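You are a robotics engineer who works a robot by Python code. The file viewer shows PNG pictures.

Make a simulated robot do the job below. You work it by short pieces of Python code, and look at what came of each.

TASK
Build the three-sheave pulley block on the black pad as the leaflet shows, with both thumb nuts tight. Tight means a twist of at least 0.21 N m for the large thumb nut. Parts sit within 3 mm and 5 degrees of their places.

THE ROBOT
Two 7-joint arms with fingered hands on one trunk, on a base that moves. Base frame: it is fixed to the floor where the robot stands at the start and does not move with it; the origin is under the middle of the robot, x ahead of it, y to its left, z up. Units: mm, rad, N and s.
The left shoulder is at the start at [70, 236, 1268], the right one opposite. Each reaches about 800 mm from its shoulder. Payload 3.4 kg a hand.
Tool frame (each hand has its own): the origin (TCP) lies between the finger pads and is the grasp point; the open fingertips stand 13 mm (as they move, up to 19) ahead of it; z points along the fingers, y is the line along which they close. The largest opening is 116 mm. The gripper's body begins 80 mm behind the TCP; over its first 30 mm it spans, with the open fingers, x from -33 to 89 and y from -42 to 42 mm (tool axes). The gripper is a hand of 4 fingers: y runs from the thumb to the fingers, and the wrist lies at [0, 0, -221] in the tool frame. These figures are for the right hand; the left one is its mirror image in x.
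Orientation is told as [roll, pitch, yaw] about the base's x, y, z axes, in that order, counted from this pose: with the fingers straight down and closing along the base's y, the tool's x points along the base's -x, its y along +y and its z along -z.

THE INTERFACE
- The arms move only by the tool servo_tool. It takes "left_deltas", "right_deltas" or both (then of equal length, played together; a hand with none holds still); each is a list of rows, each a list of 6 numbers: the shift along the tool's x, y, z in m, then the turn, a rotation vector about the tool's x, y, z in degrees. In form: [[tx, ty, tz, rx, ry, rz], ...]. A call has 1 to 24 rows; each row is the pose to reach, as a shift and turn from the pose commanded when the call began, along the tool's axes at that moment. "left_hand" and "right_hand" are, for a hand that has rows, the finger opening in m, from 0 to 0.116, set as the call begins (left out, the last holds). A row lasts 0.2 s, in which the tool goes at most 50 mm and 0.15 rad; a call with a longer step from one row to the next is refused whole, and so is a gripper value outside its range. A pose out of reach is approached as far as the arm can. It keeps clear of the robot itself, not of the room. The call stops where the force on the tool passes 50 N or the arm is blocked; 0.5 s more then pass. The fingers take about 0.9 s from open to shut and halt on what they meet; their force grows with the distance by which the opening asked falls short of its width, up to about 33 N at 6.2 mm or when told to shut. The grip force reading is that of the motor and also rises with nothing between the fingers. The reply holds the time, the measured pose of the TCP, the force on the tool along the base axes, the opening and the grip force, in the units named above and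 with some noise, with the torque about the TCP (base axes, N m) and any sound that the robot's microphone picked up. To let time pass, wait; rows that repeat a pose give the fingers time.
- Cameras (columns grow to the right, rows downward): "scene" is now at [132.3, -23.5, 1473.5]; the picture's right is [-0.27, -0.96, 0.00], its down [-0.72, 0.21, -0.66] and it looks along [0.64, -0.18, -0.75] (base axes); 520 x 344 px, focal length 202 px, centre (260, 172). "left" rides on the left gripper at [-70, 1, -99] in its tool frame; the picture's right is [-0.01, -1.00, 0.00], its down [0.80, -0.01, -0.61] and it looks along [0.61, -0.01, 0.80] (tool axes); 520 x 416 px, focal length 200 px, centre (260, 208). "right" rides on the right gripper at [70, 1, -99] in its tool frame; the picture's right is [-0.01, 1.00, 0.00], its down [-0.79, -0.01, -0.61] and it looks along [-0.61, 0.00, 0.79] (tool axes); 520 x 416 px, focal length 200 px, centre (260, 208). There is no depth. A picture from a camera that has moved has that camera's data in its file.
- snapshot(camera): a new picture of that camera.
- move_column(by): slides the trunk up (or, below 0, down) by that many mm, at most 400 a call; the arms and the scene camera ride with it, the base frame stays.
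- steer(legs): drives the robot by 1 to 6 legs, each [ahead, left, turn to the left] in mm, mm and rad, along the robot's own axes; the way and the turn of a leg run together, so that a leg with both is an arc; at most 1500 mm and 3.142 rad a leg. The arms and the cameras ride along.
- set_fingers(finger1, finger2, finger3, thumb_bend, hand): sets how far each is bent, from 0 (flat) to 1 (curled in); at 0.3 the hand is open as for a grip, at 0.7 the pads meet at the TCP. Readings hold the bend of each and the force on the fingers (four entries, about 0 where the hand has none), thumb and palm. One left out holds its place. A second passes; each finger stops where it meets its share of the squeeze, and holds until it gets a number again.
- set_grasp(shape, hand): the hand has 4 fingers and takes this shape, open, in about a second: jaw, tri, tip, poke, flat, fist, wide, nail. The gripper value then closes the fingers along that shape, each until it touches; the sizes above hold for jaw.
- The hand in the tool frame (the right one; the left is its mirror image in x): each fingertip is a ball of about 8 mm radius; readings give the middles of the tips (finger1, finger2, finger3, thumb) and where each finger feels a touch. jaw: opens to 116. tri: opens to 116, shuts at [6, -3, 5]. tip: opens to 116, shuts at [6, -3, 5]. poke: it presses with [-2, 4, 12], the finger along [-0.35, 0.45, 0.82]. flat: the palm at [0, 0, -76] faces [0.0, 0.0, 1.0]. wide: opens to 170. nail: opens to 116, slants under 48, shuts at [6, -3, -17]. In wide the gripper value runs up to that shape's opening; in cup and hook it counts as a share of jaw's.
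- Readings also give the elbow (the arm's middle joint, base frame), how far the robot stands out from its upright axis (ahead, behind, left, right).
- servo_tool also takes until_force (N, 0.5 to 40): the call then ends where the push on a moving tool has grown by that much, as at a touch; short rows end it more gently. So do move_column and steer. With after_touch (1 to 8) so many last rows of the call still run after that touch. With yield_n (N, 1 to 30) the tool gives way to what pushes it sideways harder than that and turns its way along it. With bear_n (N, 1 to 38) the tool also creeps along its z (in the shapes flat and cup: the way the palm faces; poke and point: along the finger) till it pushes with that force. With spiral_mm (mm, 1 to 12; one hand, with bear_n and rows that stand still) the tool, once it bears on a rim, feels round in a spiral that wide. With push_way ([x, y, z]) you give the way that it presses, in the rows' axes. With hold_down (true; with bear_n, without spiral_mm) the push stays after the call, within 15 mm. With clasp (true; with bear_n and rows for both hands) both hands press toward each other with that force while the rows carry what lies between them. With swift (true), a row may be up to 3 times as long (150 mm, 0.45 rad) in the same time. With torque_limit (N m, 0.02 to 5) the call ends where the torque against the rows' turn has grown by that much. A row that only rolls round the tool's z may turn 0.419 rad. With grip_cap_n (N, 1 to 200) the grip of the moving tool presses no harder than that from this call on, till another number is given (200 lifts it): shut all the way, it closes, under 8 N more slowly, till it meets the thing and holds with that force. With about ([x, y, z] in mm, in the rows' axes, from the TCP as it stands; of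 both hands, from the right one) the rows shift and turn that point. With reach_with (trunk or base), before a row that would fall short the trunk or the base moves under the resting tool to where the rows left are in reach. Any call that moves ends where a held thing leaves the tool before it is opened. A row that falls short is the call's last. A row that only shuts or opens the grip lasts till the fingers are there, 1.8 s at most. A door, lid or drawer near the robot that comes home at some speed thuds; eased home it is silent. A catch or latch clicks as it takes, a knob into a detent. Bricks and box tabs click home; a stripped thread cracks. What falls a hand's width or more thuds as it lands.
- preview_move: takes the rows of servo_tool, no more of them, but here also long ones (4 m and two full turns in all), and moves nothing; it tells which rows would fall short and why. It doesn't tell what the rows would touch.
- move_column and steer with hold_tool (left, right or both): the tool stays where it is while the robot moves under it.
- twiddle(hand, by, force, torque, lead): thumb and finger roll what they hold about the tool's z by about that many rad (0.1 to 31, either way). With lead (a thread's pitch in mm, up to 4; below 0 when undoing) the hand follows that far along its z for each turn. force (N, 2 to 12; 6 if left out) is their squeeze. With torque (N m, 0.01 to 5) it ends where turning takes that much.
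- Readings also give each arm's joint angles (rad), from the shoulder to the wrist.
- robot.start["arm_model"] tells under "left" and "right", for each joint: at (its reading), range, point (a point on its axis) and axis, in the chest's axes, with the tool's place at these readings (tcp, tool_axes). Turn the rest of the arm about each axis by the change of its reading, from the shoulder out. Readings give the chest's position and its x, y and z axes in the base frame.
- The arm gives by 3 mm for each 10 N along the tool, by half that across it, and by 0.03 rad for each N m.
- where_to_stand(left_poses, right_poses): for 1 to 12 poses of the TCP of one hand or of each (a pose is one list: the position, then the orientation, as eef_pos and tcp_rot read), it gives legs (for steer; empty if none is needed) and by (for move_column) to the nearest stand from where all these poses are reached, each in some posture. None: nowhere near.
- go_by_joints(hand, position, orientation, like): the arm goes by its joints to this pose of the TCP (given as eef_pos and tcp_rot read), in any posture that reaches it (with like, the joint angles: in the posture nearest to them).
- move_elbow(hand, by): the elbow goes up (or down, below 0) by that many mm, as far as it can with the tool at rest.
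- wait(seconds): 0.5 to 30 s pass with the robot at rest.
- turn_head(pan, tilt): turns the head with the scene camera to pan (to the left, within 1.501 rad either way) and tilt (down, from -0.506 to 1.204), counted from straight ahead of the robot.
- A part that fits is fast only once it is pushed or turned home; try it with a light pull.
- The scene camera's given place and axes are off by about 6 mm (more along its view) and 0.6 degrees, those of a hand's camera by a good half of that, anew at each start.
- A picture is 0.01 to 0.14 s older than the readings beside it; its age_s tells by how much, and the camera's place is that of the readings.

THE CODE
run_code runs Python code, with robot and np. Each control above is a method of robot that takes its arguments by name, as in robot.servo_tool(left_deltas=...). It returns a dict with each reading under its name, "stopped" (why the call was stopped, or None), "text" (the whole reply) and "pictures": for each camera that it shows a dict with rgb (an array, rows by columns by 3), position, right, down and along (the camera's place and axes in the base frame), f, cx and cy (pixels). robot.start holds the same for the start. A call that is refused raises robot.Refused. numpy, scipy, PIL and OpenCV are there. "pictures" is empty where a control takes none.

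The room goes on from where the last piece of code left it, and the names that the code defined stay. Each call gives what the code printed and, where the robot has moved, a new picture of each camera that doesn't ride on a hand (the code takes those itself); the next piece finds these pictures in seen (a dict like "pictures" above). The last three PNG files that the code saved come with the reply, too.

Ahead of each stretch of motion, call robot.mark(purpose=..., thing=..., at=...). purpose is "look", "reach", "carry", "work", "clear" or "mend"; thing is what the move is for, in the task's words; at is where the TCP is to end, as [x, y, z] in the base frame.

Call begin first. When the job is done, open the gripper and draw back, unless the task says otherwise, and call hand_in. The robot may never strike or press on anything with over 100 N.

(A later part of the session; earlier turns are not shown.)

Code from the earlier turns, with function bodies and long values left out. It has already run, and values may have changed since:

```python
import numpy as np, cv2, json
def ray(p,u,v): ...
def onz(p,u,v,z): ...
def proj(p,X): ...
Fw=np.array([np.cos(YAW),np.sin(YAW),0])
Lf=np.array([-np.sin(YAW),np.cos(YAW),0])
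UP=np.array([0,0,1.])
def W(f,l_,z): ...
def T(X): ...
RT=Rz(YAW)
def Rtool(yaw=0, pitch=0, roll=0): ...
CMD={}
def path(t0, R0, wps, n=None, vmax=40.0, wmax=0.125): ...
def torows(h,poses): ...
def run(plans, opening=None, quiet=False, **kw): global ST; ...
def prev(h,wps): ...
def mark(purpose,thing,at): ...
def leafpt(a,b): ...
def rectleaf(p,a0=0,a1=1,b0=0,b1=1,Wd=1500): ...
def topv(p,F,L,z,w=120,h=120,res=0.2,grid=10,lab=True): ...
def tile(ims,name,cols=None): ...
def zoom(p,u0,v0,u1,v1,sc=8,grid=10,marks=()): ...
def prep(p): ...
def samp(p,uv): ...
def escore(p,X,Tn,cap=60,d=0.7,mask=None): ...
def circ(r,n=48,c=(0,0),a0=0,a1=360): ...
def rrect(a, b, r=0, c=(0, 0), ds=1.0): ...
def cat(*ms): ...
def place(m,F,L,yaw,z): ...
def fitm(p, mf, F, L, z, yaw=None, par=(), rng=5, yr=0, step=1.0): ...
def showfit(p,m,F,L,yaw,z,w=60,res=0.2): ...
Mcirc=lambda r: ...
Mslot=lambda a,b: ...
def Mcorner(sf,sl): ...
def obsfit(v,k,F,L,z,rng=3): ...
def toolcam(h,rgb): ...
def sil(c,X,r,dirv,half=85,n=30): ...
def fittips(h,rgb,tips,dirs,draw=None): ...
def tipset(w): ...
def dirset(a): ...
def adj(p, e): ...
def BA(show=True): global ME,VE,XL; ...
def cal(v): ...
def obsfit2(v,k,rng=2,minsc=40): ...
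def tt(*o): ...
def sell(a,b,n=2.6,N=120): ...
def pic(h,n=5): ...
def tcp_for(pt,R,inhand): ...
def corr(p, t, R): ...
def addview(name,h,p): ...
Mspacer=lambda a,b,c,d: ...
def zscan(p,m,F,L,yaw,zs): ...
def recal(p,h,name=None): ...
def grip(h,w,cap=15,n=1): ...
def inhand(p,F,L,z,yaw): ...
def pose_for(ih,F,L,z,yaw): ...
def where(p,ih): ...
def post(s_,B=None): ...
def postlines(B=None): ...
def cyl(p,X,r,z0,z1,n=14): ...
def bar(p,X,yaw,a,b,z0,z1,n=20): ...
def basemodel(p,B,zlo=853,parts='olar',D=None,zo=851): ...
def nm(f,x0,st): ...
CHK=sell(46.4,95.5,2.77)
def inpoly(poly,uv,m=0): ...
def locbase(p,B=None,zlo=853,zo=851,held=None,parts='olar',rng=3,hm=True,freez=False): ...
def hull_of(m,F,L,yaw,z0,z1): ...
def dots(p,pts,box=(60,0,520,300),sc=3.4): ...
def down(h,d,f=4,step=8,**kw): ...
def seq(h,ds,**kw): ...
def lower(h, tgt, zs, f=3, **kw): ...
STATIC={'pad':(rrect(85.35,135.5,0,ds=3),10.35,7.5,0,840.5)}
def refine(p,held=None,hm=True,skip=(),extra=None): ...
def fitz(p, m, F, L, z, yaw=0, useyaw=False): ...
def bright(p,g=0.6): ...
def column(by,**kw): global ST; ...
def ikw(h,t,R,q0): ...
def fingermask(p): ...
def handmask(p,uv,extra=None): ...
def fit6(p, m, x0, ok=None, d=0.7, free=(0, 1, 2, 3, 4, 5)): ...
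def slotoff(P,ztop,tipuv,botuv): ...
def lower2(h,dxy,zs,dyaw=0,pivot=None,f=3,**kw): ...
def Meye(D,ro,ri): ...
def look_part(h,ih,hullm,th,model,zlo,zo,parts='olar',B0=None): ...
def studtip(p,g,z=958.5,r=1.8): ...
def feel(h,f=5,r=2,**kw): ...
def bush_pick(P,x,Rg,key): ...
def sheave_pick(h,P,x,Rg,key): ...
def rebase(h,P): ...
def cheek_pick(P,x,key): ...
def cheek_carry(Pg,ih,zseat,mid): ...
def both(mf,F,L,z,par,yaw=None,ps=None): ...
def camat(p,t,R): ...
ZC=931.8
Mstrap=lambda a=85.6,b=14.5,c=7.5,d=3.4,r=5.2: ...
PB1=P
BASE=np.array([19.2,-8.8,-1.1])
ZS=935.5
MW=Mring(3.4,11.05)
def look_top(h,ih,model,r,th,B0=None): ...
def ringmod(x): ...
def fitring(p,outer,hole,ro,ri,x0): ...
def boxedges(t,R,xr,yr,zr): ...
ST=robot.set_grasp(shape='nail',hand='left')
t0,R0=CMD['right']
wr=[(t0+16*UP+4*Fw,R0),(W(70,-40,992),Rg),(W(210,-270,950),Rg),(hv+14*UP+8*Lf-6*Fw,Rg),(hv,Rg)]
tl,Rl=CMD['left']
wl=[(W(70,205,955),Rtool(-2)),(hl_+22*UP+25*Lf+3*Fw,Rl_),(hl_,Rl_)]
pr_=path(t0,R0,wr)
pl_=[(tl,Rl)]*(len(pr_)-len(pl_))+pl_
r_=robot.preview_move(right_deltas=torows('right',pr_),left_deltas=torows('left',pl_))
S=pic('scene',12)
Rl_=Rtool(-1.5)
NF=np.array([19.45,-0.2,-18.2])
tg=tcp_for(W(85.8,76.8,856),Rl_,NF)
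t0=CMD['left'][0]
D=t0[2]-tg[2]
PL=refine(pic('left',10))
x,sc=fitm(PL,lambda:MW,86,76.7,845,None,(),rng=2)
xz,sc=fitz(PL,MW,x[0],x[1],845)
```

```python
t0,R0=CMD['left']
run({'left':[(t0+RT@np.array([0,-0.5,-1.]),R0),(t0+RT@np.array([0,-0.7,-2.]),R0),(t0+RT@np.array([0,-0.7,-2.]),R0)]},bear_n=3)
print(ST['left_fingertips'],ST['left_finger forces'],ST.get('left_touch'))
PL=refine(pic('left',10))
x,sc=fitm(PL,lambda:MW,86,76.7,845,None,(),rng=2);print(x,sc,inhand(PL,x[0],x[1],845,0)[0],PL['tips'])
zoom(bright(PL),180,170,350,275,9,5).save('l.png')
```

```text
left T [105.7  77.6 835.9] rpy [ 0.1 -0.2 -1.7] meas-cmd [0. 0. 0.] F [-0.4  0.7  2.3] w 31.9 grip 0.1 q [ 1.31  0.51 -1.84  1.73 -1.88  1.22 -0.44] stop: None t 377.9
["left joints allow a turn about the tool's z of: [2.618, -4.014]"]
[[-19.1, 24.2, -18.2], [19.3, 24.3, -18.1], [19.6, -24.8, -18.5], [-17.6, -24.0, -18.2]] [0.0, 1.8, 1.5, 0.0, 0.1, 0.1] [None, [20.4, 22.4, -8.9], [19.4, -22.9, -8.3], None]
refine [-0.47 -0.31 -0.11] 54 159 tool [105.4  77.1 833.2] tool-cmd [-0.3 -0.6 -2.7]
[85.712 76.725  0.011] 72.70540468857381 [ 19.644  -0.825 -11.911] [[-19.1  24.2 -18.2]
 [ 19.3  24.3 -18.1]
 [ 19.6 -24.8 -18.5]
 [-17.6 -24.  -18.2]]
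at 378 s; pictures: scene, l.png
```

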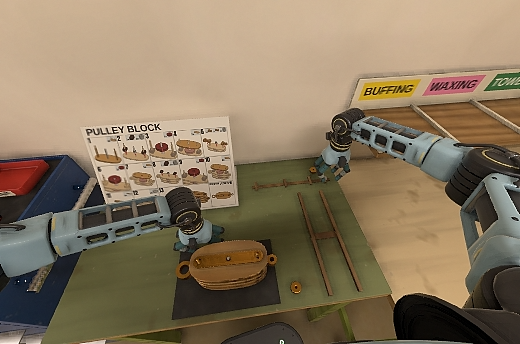

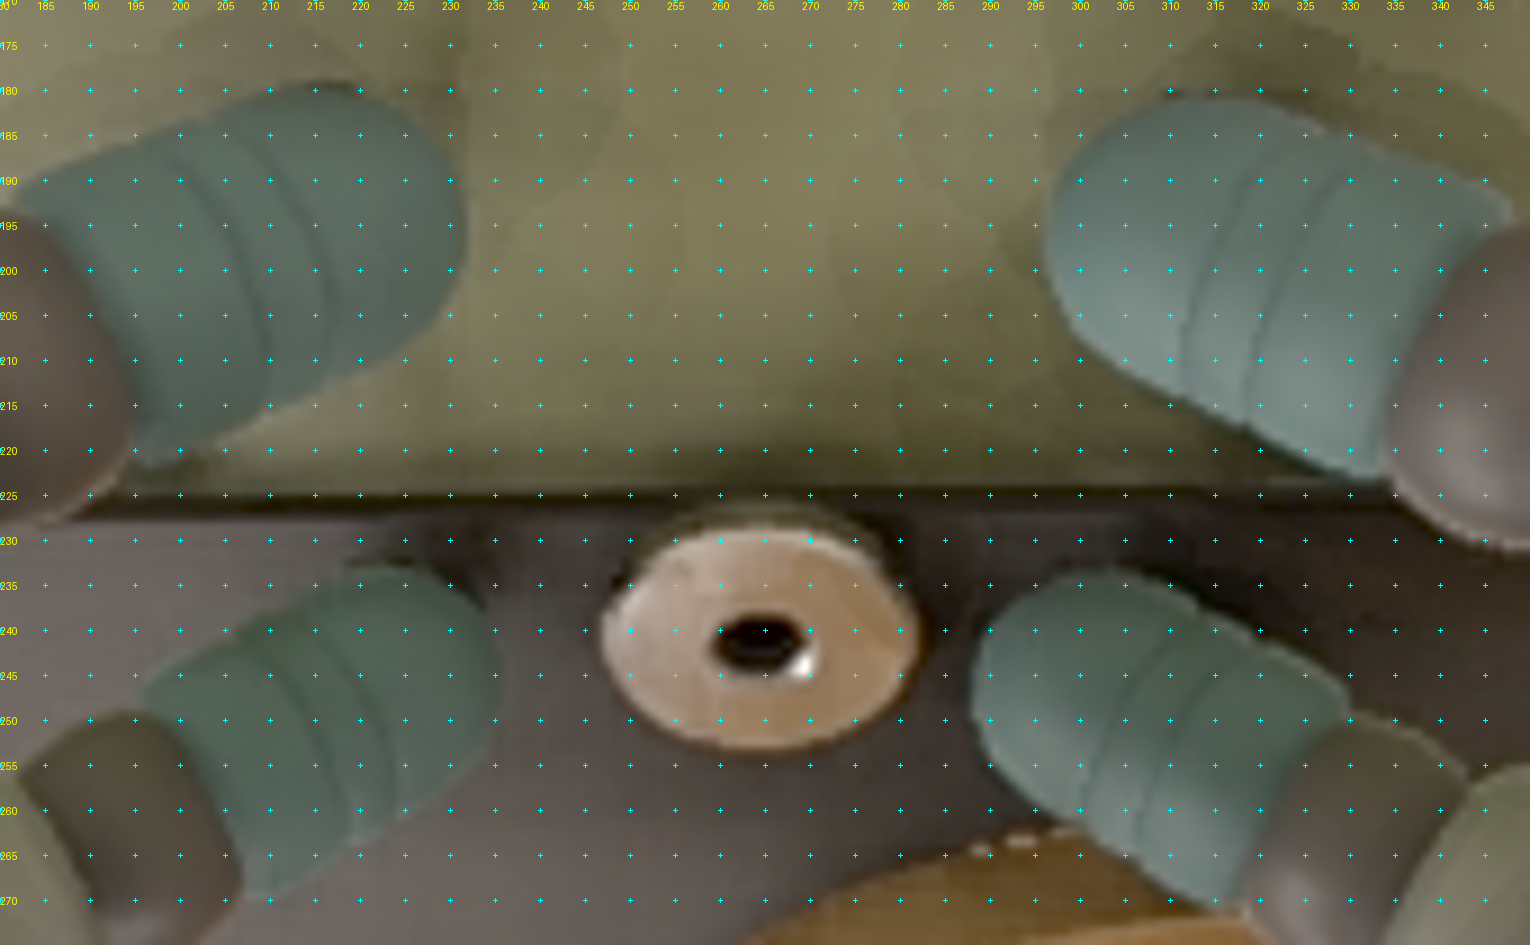

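```python
run({'left':[CMD['left']]},{'left':0},grip_cap_n=5,bear_n=3)
print(ST['left_fingertips'],ST['left_finger forces'],ST.get('left_touch'))
STATIC.pop('w1',None)
PL=refine(pic('left',10))
x,sc=fitm(PL,lambda:MW,86,76.7,845,None,(),rng=2);print(x,sc,inhand(PL,x[0],x[1],845,0)[0],PL['tips'])
zoom(bright(PL),180,170,350,275,9,5).save('l.png')
```

```text
left T [104.9  78.3 834.7] rpy [ 0.1 -0.2 -1.7] meas-cmd [0. 0. 0.] F [ 0.4 -0.1  3.5] w 3.0 grip 5.2 q [ 1.31  0.51 -1.84  1.73 -1.88  1.23 -0.44] stop: None t 380.0
["left joints allow a turn about the tool's z of: [2.618, -4.014]"]
[[-18.5, 7.8, -17.9], [18.6, 12.9, -18.0], [18.6, -14.6, -19.3], [-18.1, -6.2, -18.3]] [0.0, 4.1, 4.1, 0.0, 0.0, 0.0] [None, [20.2, 10.0, -11.0], [19.5, -11.3, -11.0], None]
refine [-1.29  0.95 -2.  ] 31 60 tool [105.8  78.2 834.3] tool-cmd [ 0.8 -0.1 -0.4]
[84.92  78.49   0.003] 51.00315434912693 [ 20.808  -0.296 -10.739] [[-18.5   7.8 -17.9]
 [ 18.6  12.9 -18. ]
 [ 18.6 -14.6 -19.3]
 [-18.1  -6.2 -18.3]]
at 380 s; pictures: scene, l.png
```

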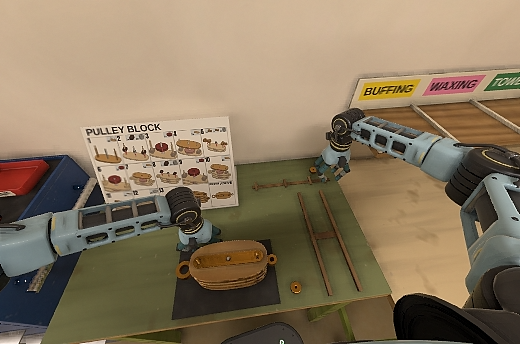

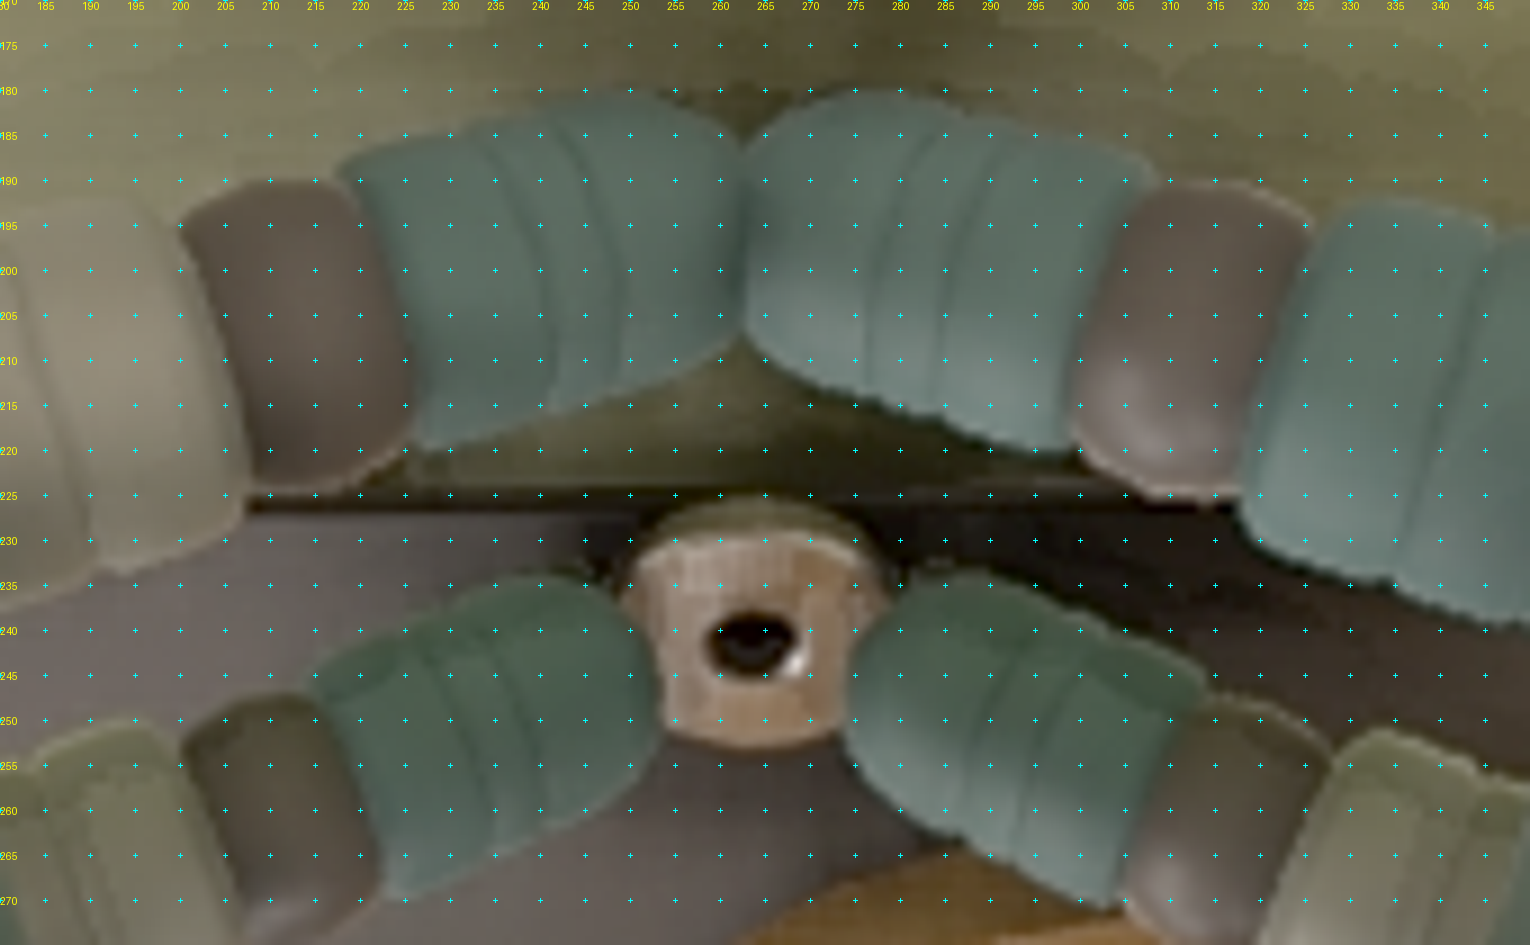

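```python
mark('mend','washer',W(39.7,62,935))
seq('left',[(0,0,8),(0.5,0,16),(1,0,24)])
print(ST['left_fingertips'],ST['left_finger forces'],ST.get('left_touch'))
PL=pic('left',10)
zoom(bright(PL),180,170,350,275,9,5).save('l.png')
```

```text
left T [106.8  78.3 857.6] rpy [ 0.1 -0.3 -1.7] meas-cmd [ 0.8 -0.  -1.1] F [ 0.3  0.1 -0.6] w 2.4 grip 4.8 q [ 1.35  0.53 -1.82  1.78 -1.85  1.26 -0.43] stop: None t 381.2
["left joints allow a turn about the tool's z of: [2.618, -4.014]"]
[[-18.5, 7.8, -17.9], [18.8, 12.5, -18.2], [19.3, -13.4, -17.9], [-18.1, -6.2, -18.3]] [0.0, 2.8, 2.7, 0.0, 0.1, 0.0] [None, [20.5, 10.2, -9.3], [21.6, -10.1, -10.1], None]
at 381 s; pictures: scene, l.png
```

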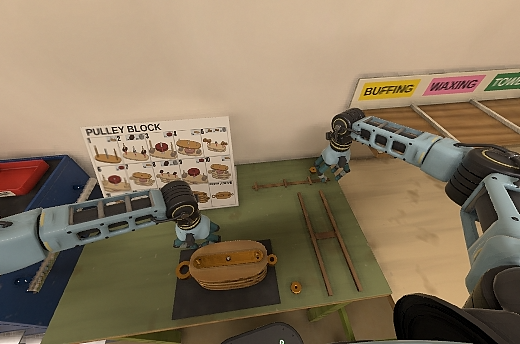

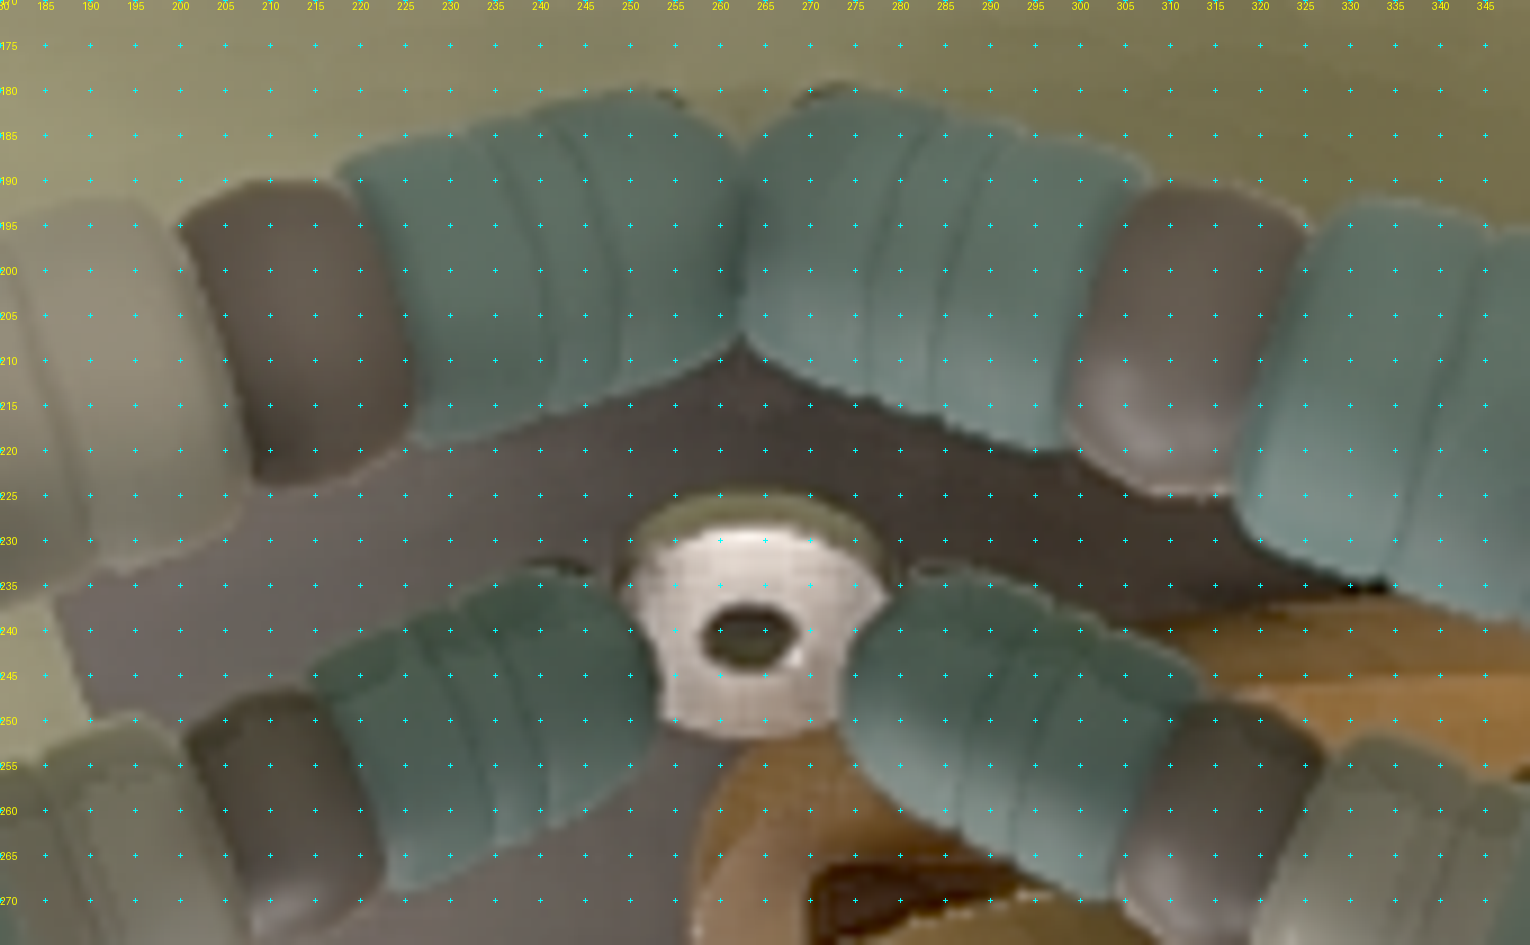

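```python
def onzt(p,u,v,zt):
    o,d=ray(p,u,v);o=p['R'].T@(o-p['t']);d=p['R'].T@d;return o+d*(zt-o[2])/d[2]
for zt in(-12,-11,-10): print(onzt(PL,263.2,240.8,zt).round(2),np.linalg.norm(onzt(PL,263,228.7,zt)-onzt(PL,263,252,zt)).round(2))
ihw=onzt(PL,263.2,240.8,-11.2);print(ihw)
PLr=refine(PL,held=np.array([PL['t']+PL['R']@(ihw+np.array([a,b,c])) for a in(-12,12) for b in(-12,12) for c in(0,4)]))
rebase('left',PLr);t0,R0=CMD['left'];ih=(ihw,R0.T@RT)
pl=post(1,[19.1,-9.0,-1.1]);tq,Rq=pose_for(ih,*pl,967,0);print(T(tq))
wps=[(W(105,77,905),R0),(W(96,73,948),Rq),(tq+7*UP+14*Fw+2*Lf,Rq),(tq+3*UP+1*Fw,Rq),(tq,Rq)]
ps=path(t0,R0,wps,n=9);print([T(p[0]).round(0) for p in ps])
run({'left':ps})
print(ST['left_fingertips'],ST['left_finger forces'],ST.get('left_touch'))
P=pic('left',10)
zoom(bright(P),230,195,300,270,14,5).save('l.png');zoom(P,60,0,520,330,3.2,0).save('l2.png')
```

```text
[ 18.86  -0.11 -12.  ] 21.1
[ 19.92  -0.13 -11.  ] 21.34
[ 20.98  -0.15 -10.  ] 21.58
[ 19.709  -0.123 -11.2  ]
refine [ 0.56 -0.16 -0.85] 25 111 tool [107.5  80.  857.3] tool-cmd [ 1.5  1.7 -1.4]
[ 40.225  61.807 955.894]
[array([107.,  80., 866.]), array([107.,  79., 883.]), array([105.,  77., 903.]), array([102.,  76., 926.]), array([ 97.,  74., 945.]), array([ 85.,  70., 956.]), array([ 63.,  65., 962.]), array([ 45.,  62., 961.]), array([ 40.,  62., 956.])]
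left T [ 40.7  58.8 957.1] rpy [ 0.1 -0.3 -1.7] meas-cmd [ 0.5 -3.   1.2] F [-0.2  0.1 -0.5] w 2.3 grip 4.7 q [ 1.49  0.62 -1.7   2.15 -1.73  1.46 -0.2 ] stop: None t 383.5
["left joints allow a turn about the tool's z of: [2.793, -3.316]"]
[[-18.5, 7.8, -17.9], [18.8, 12.5, -18.2], [19.3, -13.4, -17.9], [-17.3, -4.8, -17.7]] [0.0, 2.4, 2.2, 0.1, 0.0, 0.1] [None, [20.3, 9.6, -9.9], [20.8, -12.0, -10.2], None]
at 384 s; pictures: scene, l.png, l2.png
```

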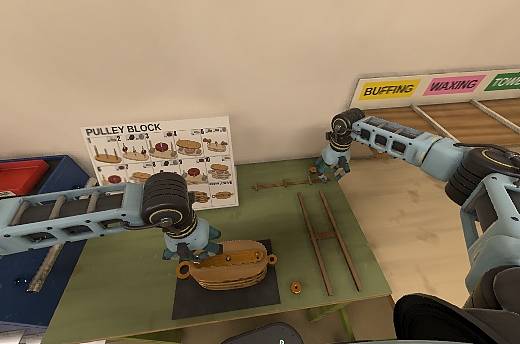

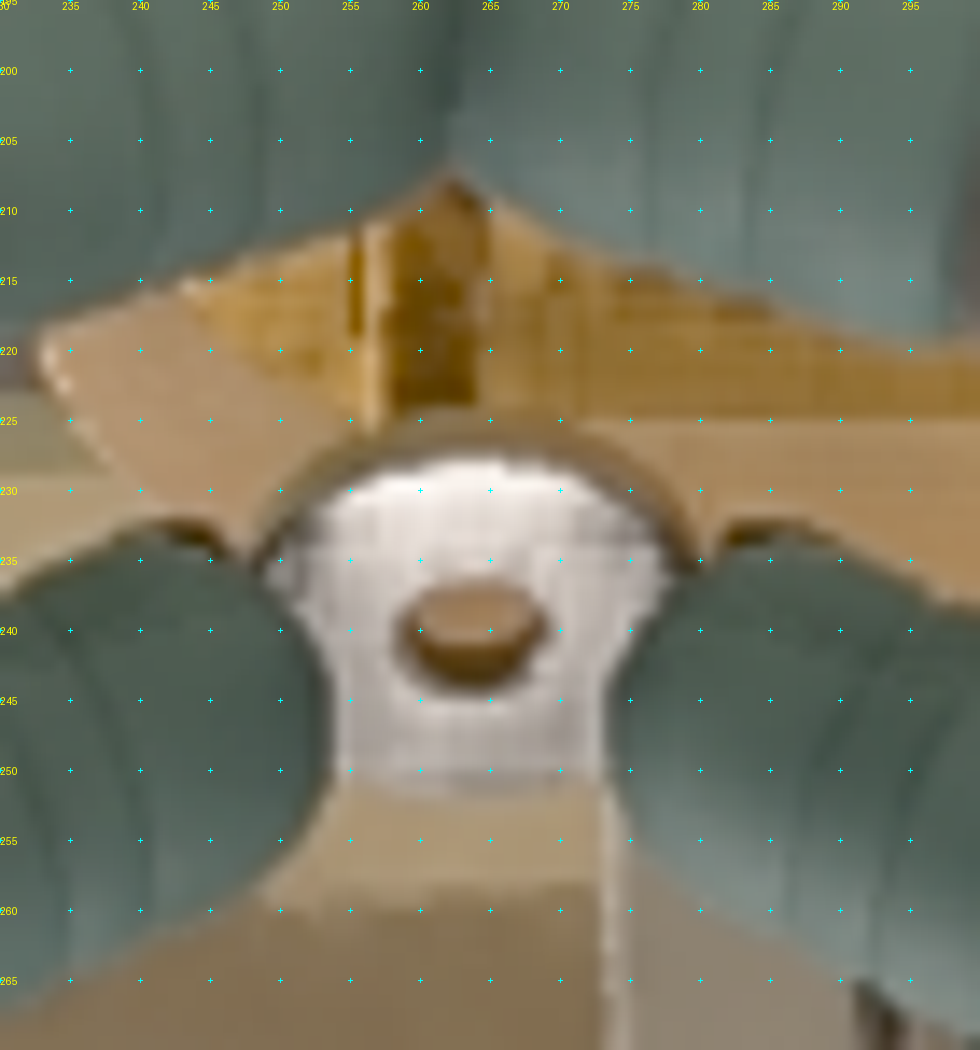

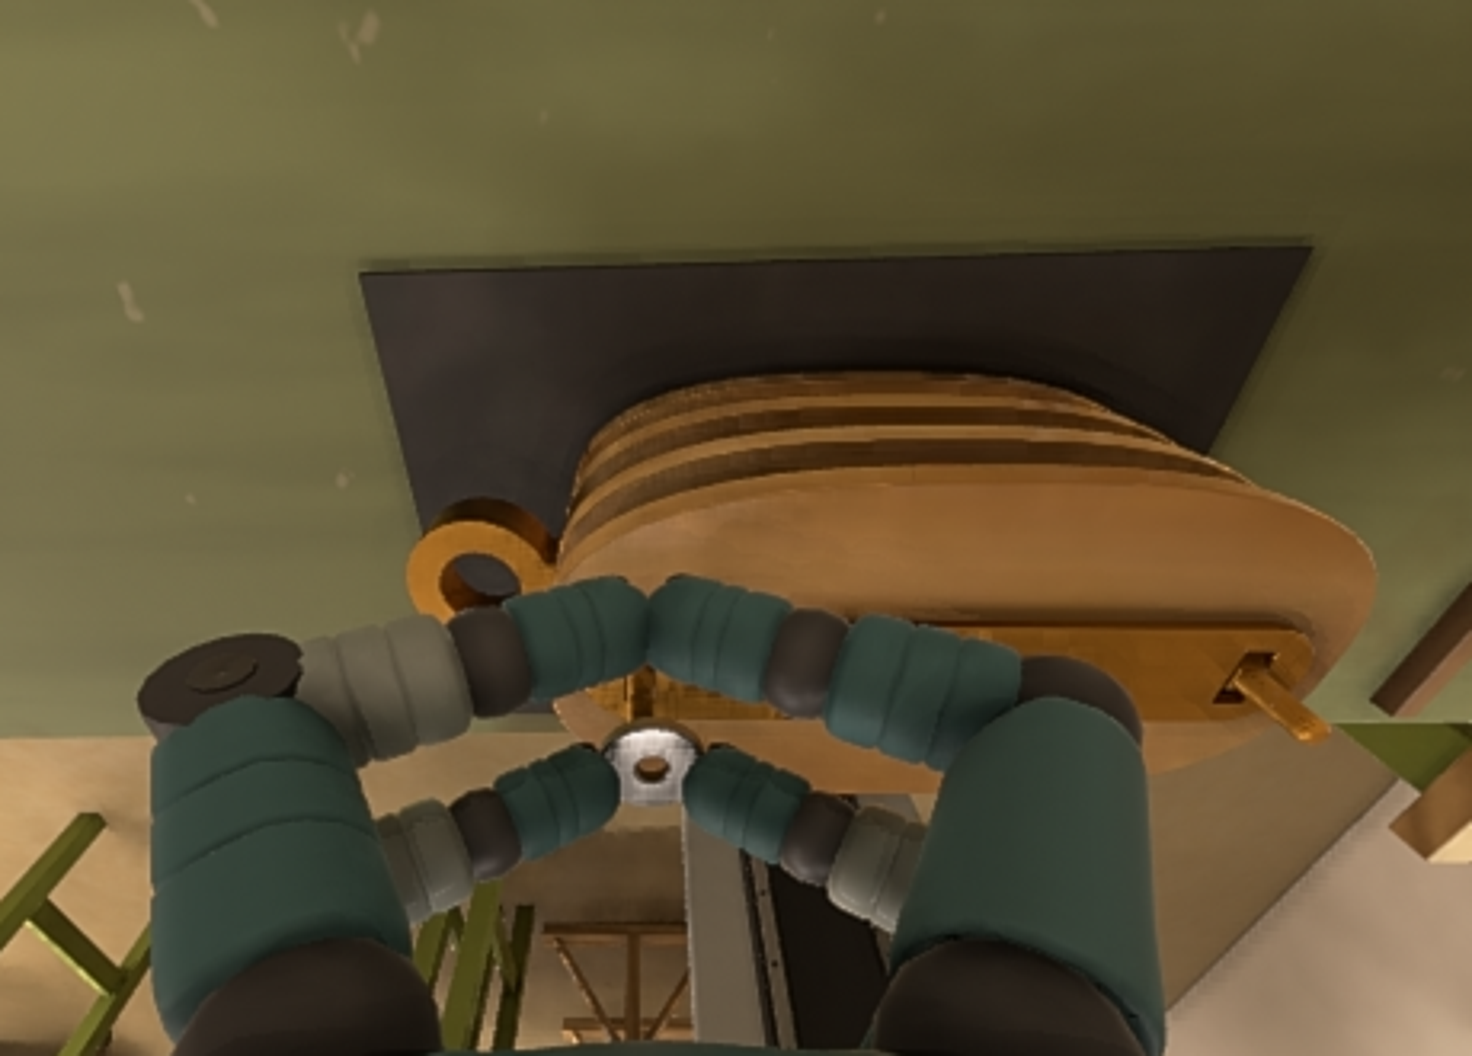

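```python
def maskpoly(polys):
    m=np.zeros((416,520),np.uint8)
    for q in polys: cv2.fillPoly(m,[np.array(q,np.int32)],1)
    return m
NM=maskpoly([[(95,416),(98,205),(130,192),(200,185),(250,174),(280,174),(340,188),(400,200),(424,225),(430,416)]])
def blockfit(p,B0,okf):
    def mod(b): return cat(place(CHK,*b[:3],ZC+b[3]),place(rrect(14.4,85.4,14.2,ds=2),*b[:3],ZS+b[3]),place(rrect(7.3,3.35,0,(0,-71.2),1.5),*b[:3],ZS+b[3]))
    ok=okf(proj(p,mod([*B0[:3],0])[0]))
    def f(b): X_,Tn=mod(b);return -escore(p,X_[ok],Tn[ok])+0.05*b[3]**2
    b0=min(([B0[0]+a,B0[1]+c,B0[2],0] for a in(-2,-1,0,1,2) for c in(-2,-1,0,1,2)),key=f)
    b,sc=nm(f,b0,[.5,.5,.4,.6]);b,sc=nm(f,b,[.3,.3,.2,.4]);print('block',b.round(2),round(sc),ok.sum());return b,mod(b)[0][ok]
def okm(m):
    def f(uv):
        ok=(uv[:,0]>2)&(uv[:,0]<518)&(uv[:,1]>2)&(uv[:,1]<414);ij=np.clip(uv.astype(int),0,[519,415]);return ok&(m[ij[:,1],ij[:,0]]==0)
    return f
Pr=refine(P)
B,pts=blockfit(Pr,BASE,okm(NM))
for zt in (-11.5,-10.5): print('washer',T(Pr['t']+Pr['R']@onzt(Pr,263.6,240.6,zt)).round(2))
print('post',post(1,B),'stud by picture',T(onz(Pr,260.8,217,945)).round(1))
tipr=[(T(onz(Pr,60+1315/3.2,729/3.2,958.5+B[3])).round(1)),post(-1,B)];print(tipr)
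dots(Pr,np.r_[pts,place(circ(2.7,12),*post(-1,B),0,958.5+B[3])[0],place(circ(2.7,12),*post(1,B),0,958.5+B[3])[0]],(160,100,500,270),5).save('l.png')
```

```text
refine [-1.04 -0.98 -0.38] 36 208 tool [ 40.9  59.4 956.2] tool-cmd [ 0.6 -2.4  0.3]
block [18.2  -8.99 -0.77  0.35] 37 146
washer [ 21.6   59.48 967.64]
washer [ 20.55  59.49 966.63]
post [19.157 62.203] stud by picture [ 22.3  61.4 945. ]
[array([ 22.3, -75.5, 958.9]), array([ 17.236, -80.184])]
at 384 s; pictures: l.png
```

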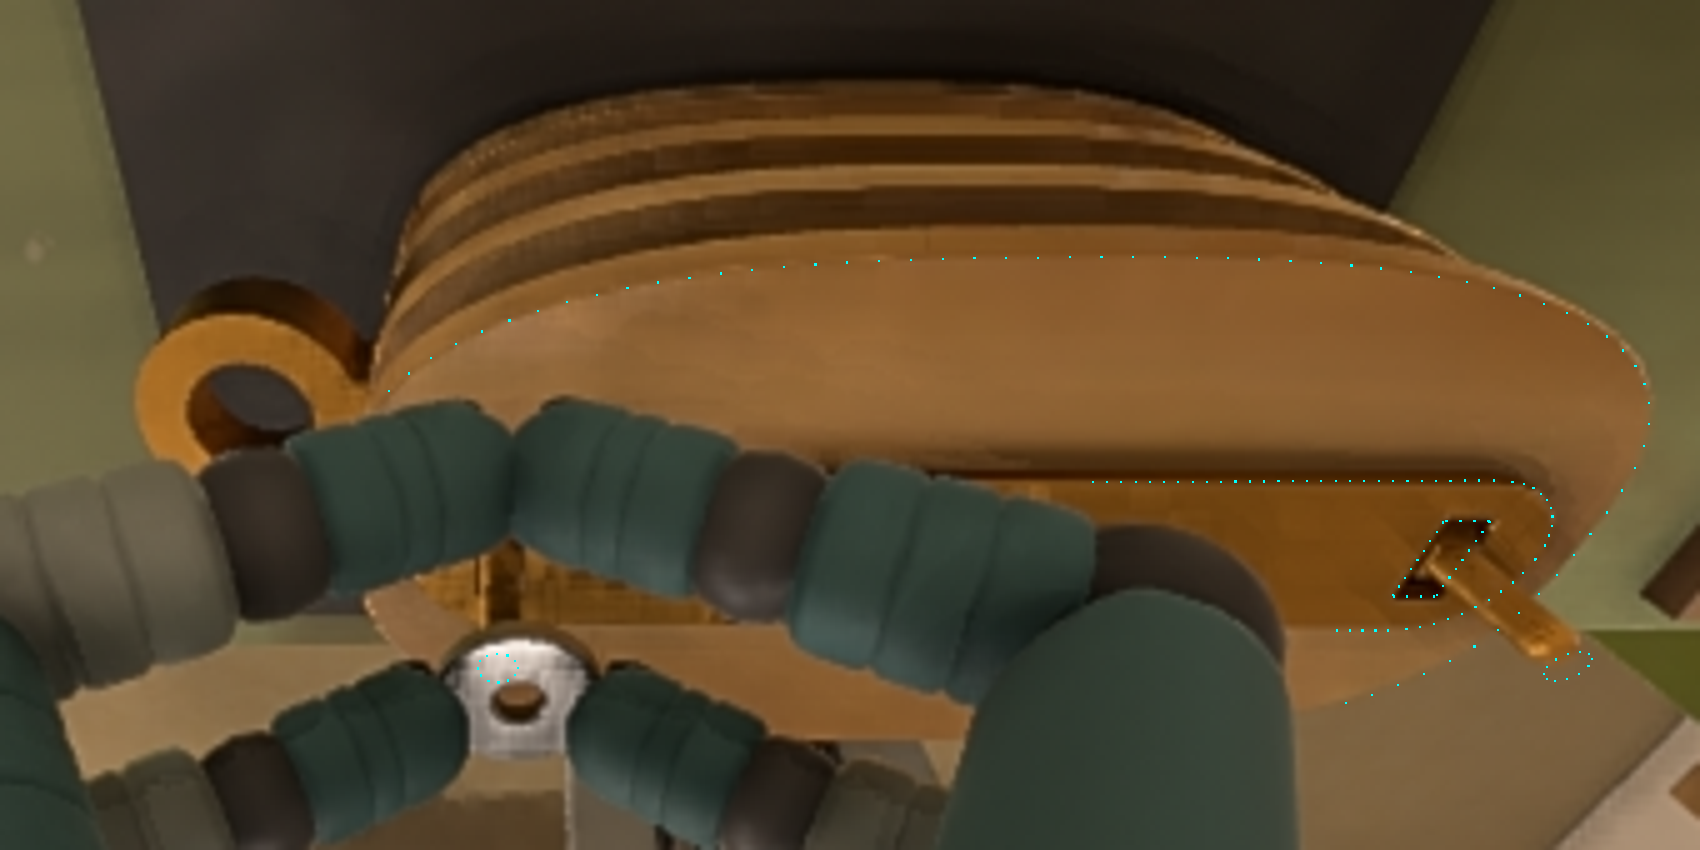

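```python
def tipz(p,u,v,xy):
    o,d=ray(p,u,v);o=T(o);d=RT.T@d;s_=((np.array(xy)-o[:2])@d[:2])/(d[:2]@d[:2]);return (o+s_*d).round(1)
print('right tip',tipz(Pr,160+1555/5,100+638/5,post(-1,B)),'left tip',tipz(PB1,786/3,862/3,post(1,[19.2,-8.7,-1.05])))
rebase('left',Pr)
seq('left',[(-0.7,0.9,-0.5),(-1.4,1.8,-1.5),(-1.4,1.9,-2.5)],until_force=2)
P=pic('left',10);Pr=refine(P)
B,pts=blockfit(Pr,B,okm(NM))
print(ST['left_finger forces'],ST.get('left_touch'))
for zt in (-11.5,-10.5): print('washer',T(Pr['t']+Pr['R']@onzt(Pr,263.6,240.6,zt)).round(2))
print('post',post(1,B))
zoom(bright(P),230,195,300,270,14,5).save('l.png')
```

```text
right tip [ 18.6 -81.1 954.7] left tip [ 20.4  62.5 956.3]
left T [ 38.2  62.5 955. ] rpy [ 0.1 -0.2 -1.7] meas-cmd [-1.3  1.2  1.3] F [0.  0.2 0.1] w 2.3 grip 5.1 q [ 1.49  0.63 -1.71  2.16 -1.74  1.46 -0.2 ] stop: None t 384.6
["left joints allow a turn about the tool's z of: [2.793, -3.316]"]
refine [-0.15 -0.47  0.55] 33 211 tool [ 38.9  62.  953.4] tool-cmd [-0.6  0.8 -0.3]
block [17.98 -8.82 -0.91 -0.05] 38 151
[0.1, 2.4, 2.1, 0.0, 0.0, 0.0] [None, [19.7, 10.0, -10.0], [20.4, -12.0, -10.4], None]
washer [ 19.61  62.22 964.81]
washer [ 18.56  62.22 963.81]
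post [19.106 62.374]
at 385 s; pictures: scene, l.png
```

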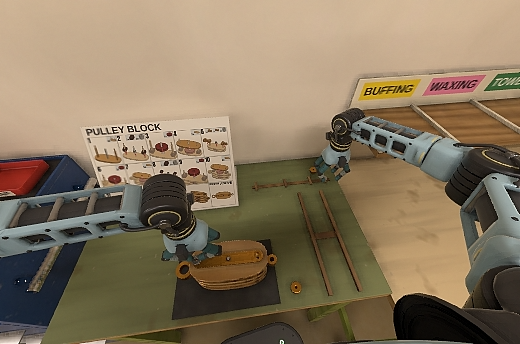

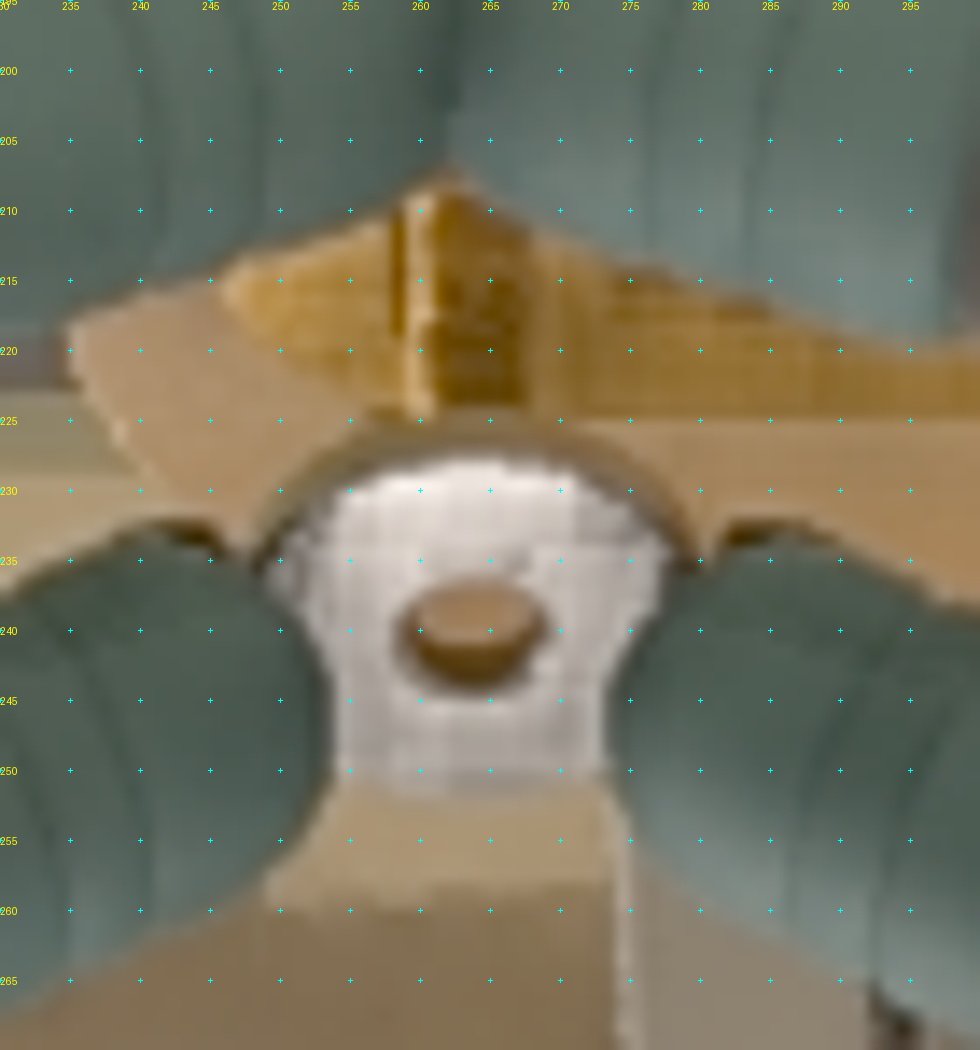

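```python
lower2('left',np.array([0.1,0.]),[1.5,3,4.5,6,7.5,9.5,12,15,18,21,23,24.5,26,27],f=2.5)
print(ST['left_fingertips'],ST['left_finger forces'],ST.get('left_touch'))
P=pic('left',10);Pr=refine(P)
print('washer',T(Pr['t']+Pr['R']@onzt(Pr,263.6,240.6,-11)).round(2))
zoom(bright(P),230,195,300,280,12,5).save('l.png')
```

```text
left T [ 38.9  60.7 952.3] rpy [ 0.1 -0.2 -1.7] meas-cmd [0. 0. 0.] F [-0.1 -0.5  0.8] w 2.4 grip 5.0 q [ 1.48  0.63 -1.71  2.16 -1.75  1.45 -0.2 ] stop: stopped in row 5 (left hand): the force on the tool changed by as much as was asked; the commanded pose now lies on the row's line, as far along as the tool got t 386.1
["left joints allow a turn about the tool's z of: [2.793, -3.316]", "stopped in row 5 (left hand): the force on the tool changed by as much as was asked; the commanded pose now lies on the row's line, as far along as the tool got"]
[[-18.5, 7.8, -17.9], [19.5, 12.7, -19.5], [19.3, -13.4, -17.9], [-17.3, -4.8, -17.7]] [0.0, 3.0, 3.1, 0.1, 0.1, 0.0] [None, [19.9, 9.7, -9.8], [21.5, -10.8, -9.1], None]
refine [ 0.24  0.36 -0.04] 34 212 tool [ 38.8  62.3 950.2] tool-cmd [-0.1  1.6 -2.1]
washer [ 19.04  62.44 961.12]
at 386 s; pictures: scene, l.png
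```

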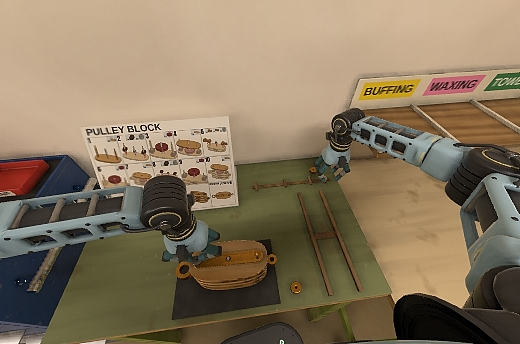

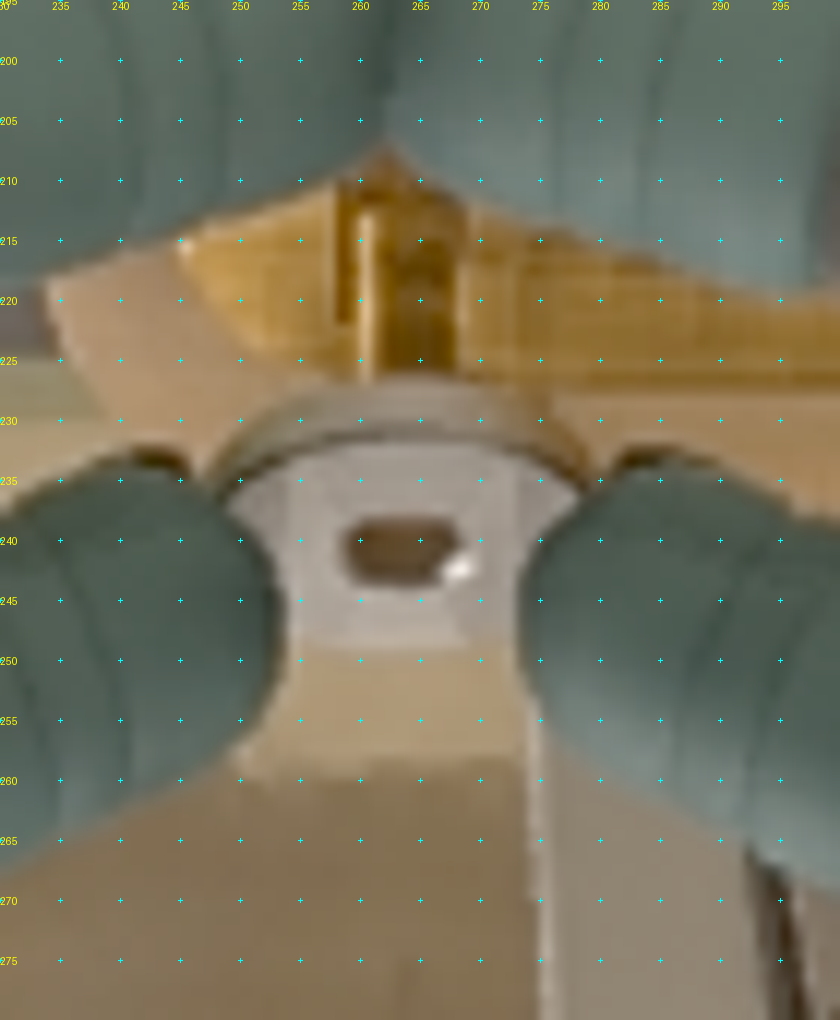

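```python
seq('left',[(0.7,0,0.3),(1.4,0,0.2),(1.4,0,-0.8),(1.4,0,-2),(1.4,0,-3.2),(1.4,0,-4.4),(1.4,0,-5.6),(1.4,0,-7)],until_force=2.5)
print(ST['left_fingertips'],ST['left_finger forces'],ST.get('left_touch'))
P=pic('left',10);Pr=refine(P)
print('washer',T(Pr['t']+Pr['R']@onzt(Pr,263.6,240.6,-11)).round(2))
zoom(bright(P),230,195,300,280,12,5).save('l.png')
```

```text
left T [ 39.4  63.6 949.2] rpy [ 0.1 -0.2 -1.7] meas-cmd [0. 0. 0.] F [ 0.3 -0.4  0.2] w 2.4 grip 5.0 q [ 1.48  0.63 -1.71  2.15 -1.75  1.45 -0.2 ] stop: stopped in row 5 (left hand): the force on the tool changed by as much as was asked; the commanded pose now lies on the row's line, as far along as the tool got t 387.8
["left joints allow a turn about the tool's z of: [2.793, -3.316]", "stopped in row 5 (left hand): the force on the tool changed by as much as was asked; the commanded pose now lies on the row's line, as far along as the tool got"]
[[-18.5, 7.8, -17.9], [19.5, 12.7, -19.5], [19.3, -13.4, -17.9], [-17.3, -4.8, -17.7]] [0.1, 3.0, 3.3, 0.1, 0.0, 0.0] [None, [19.2, 9.0, -10.7], [20.7, -10.7, -10.6], None]
refine [-0.72  0.46 -1.49] 34 214 tool [ 40.3  62.1 949.6] tool-cmd [ 0.9 -1.4  0.4]
washer [ 20.53  62.26 960.57]
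at 388 s; pictures: scene, l.png
```

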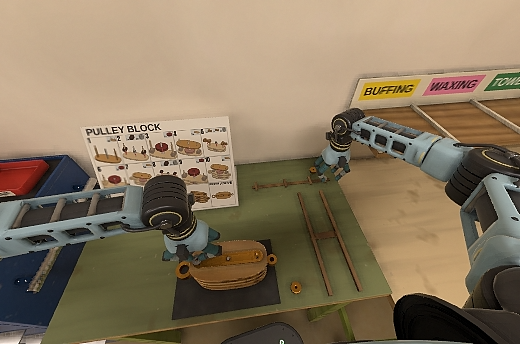

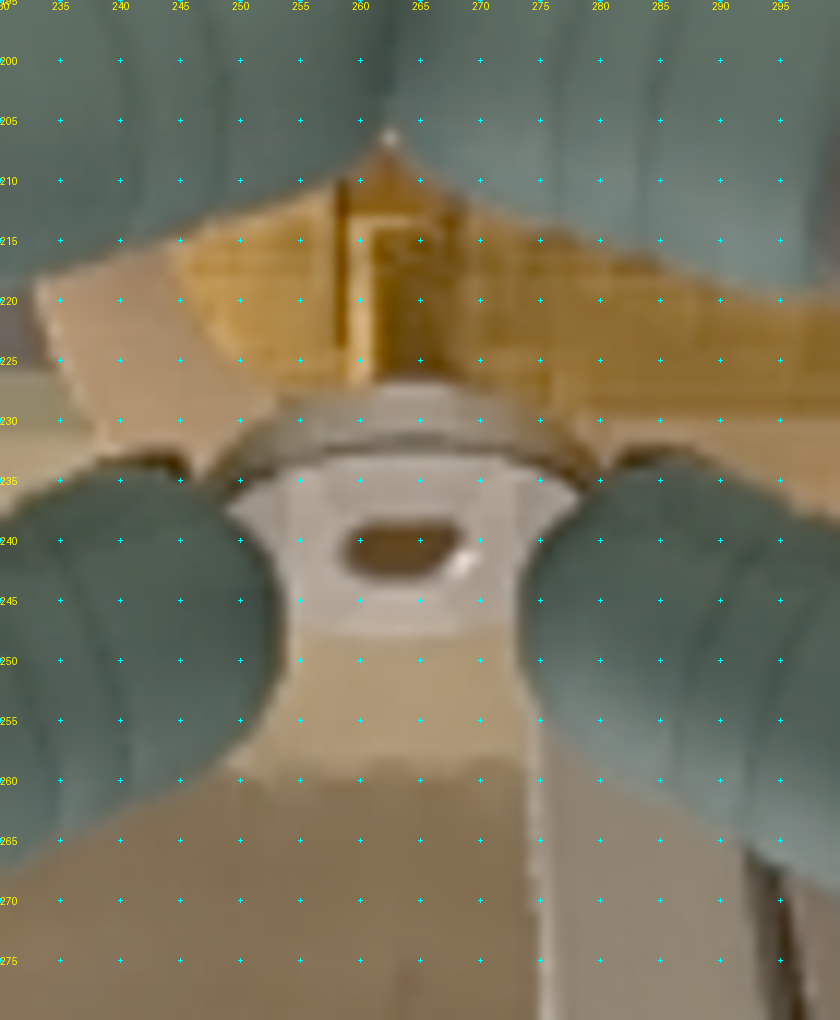

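```python
B,pts=blockfit(Pr,B,okm(NM));print('post',post(1,B))
for z in (934.5,935.5,936.5):
    print(z,'edge',T(onz(Pr,285,229.7,z)).round(1),'slot end',T(onz(Pr,258.5,224,z)).round(1),'stud foot',T(onz(Pr,263.5,213.7,z+1)).round(1))
print('ihw',onzt(Pr,263.5,240.7,-11).round(2),T(Pr['t']))
# scale from the strap and cheek widths at the right end, where both edges are seen
zoom(bright(P),370,170,490,265,13,5).save('l2.png')
S=pic('scene',12);zoom(S,165,225,235,285,16,5).save('s.png')
```

```text
block [18.23 -9.54 -0.99  0.01] 37 144
post [19.465 61.648]
934.5 edge [  5.1  45.5 934.5] slot end [ 11.4  66.1 934.5] stud foot [ 22.3  62.2 935.5]
935.5 edge [  6.   45.6 935.5] slot end [ 12.3  66.1 935.5] stud foot [ 23.1  62.2 936.5]
936.5 edge [  7.   45.8 936.5] slot end [ 13.2  66.1 936.5] stud foot [ 23.9  62.2 937.5]
ihw [ 19.82  -0.33 -11.  ] [ 40.294  62.147 949.621]
at 388 s; pictures: l2.png, s.png
```

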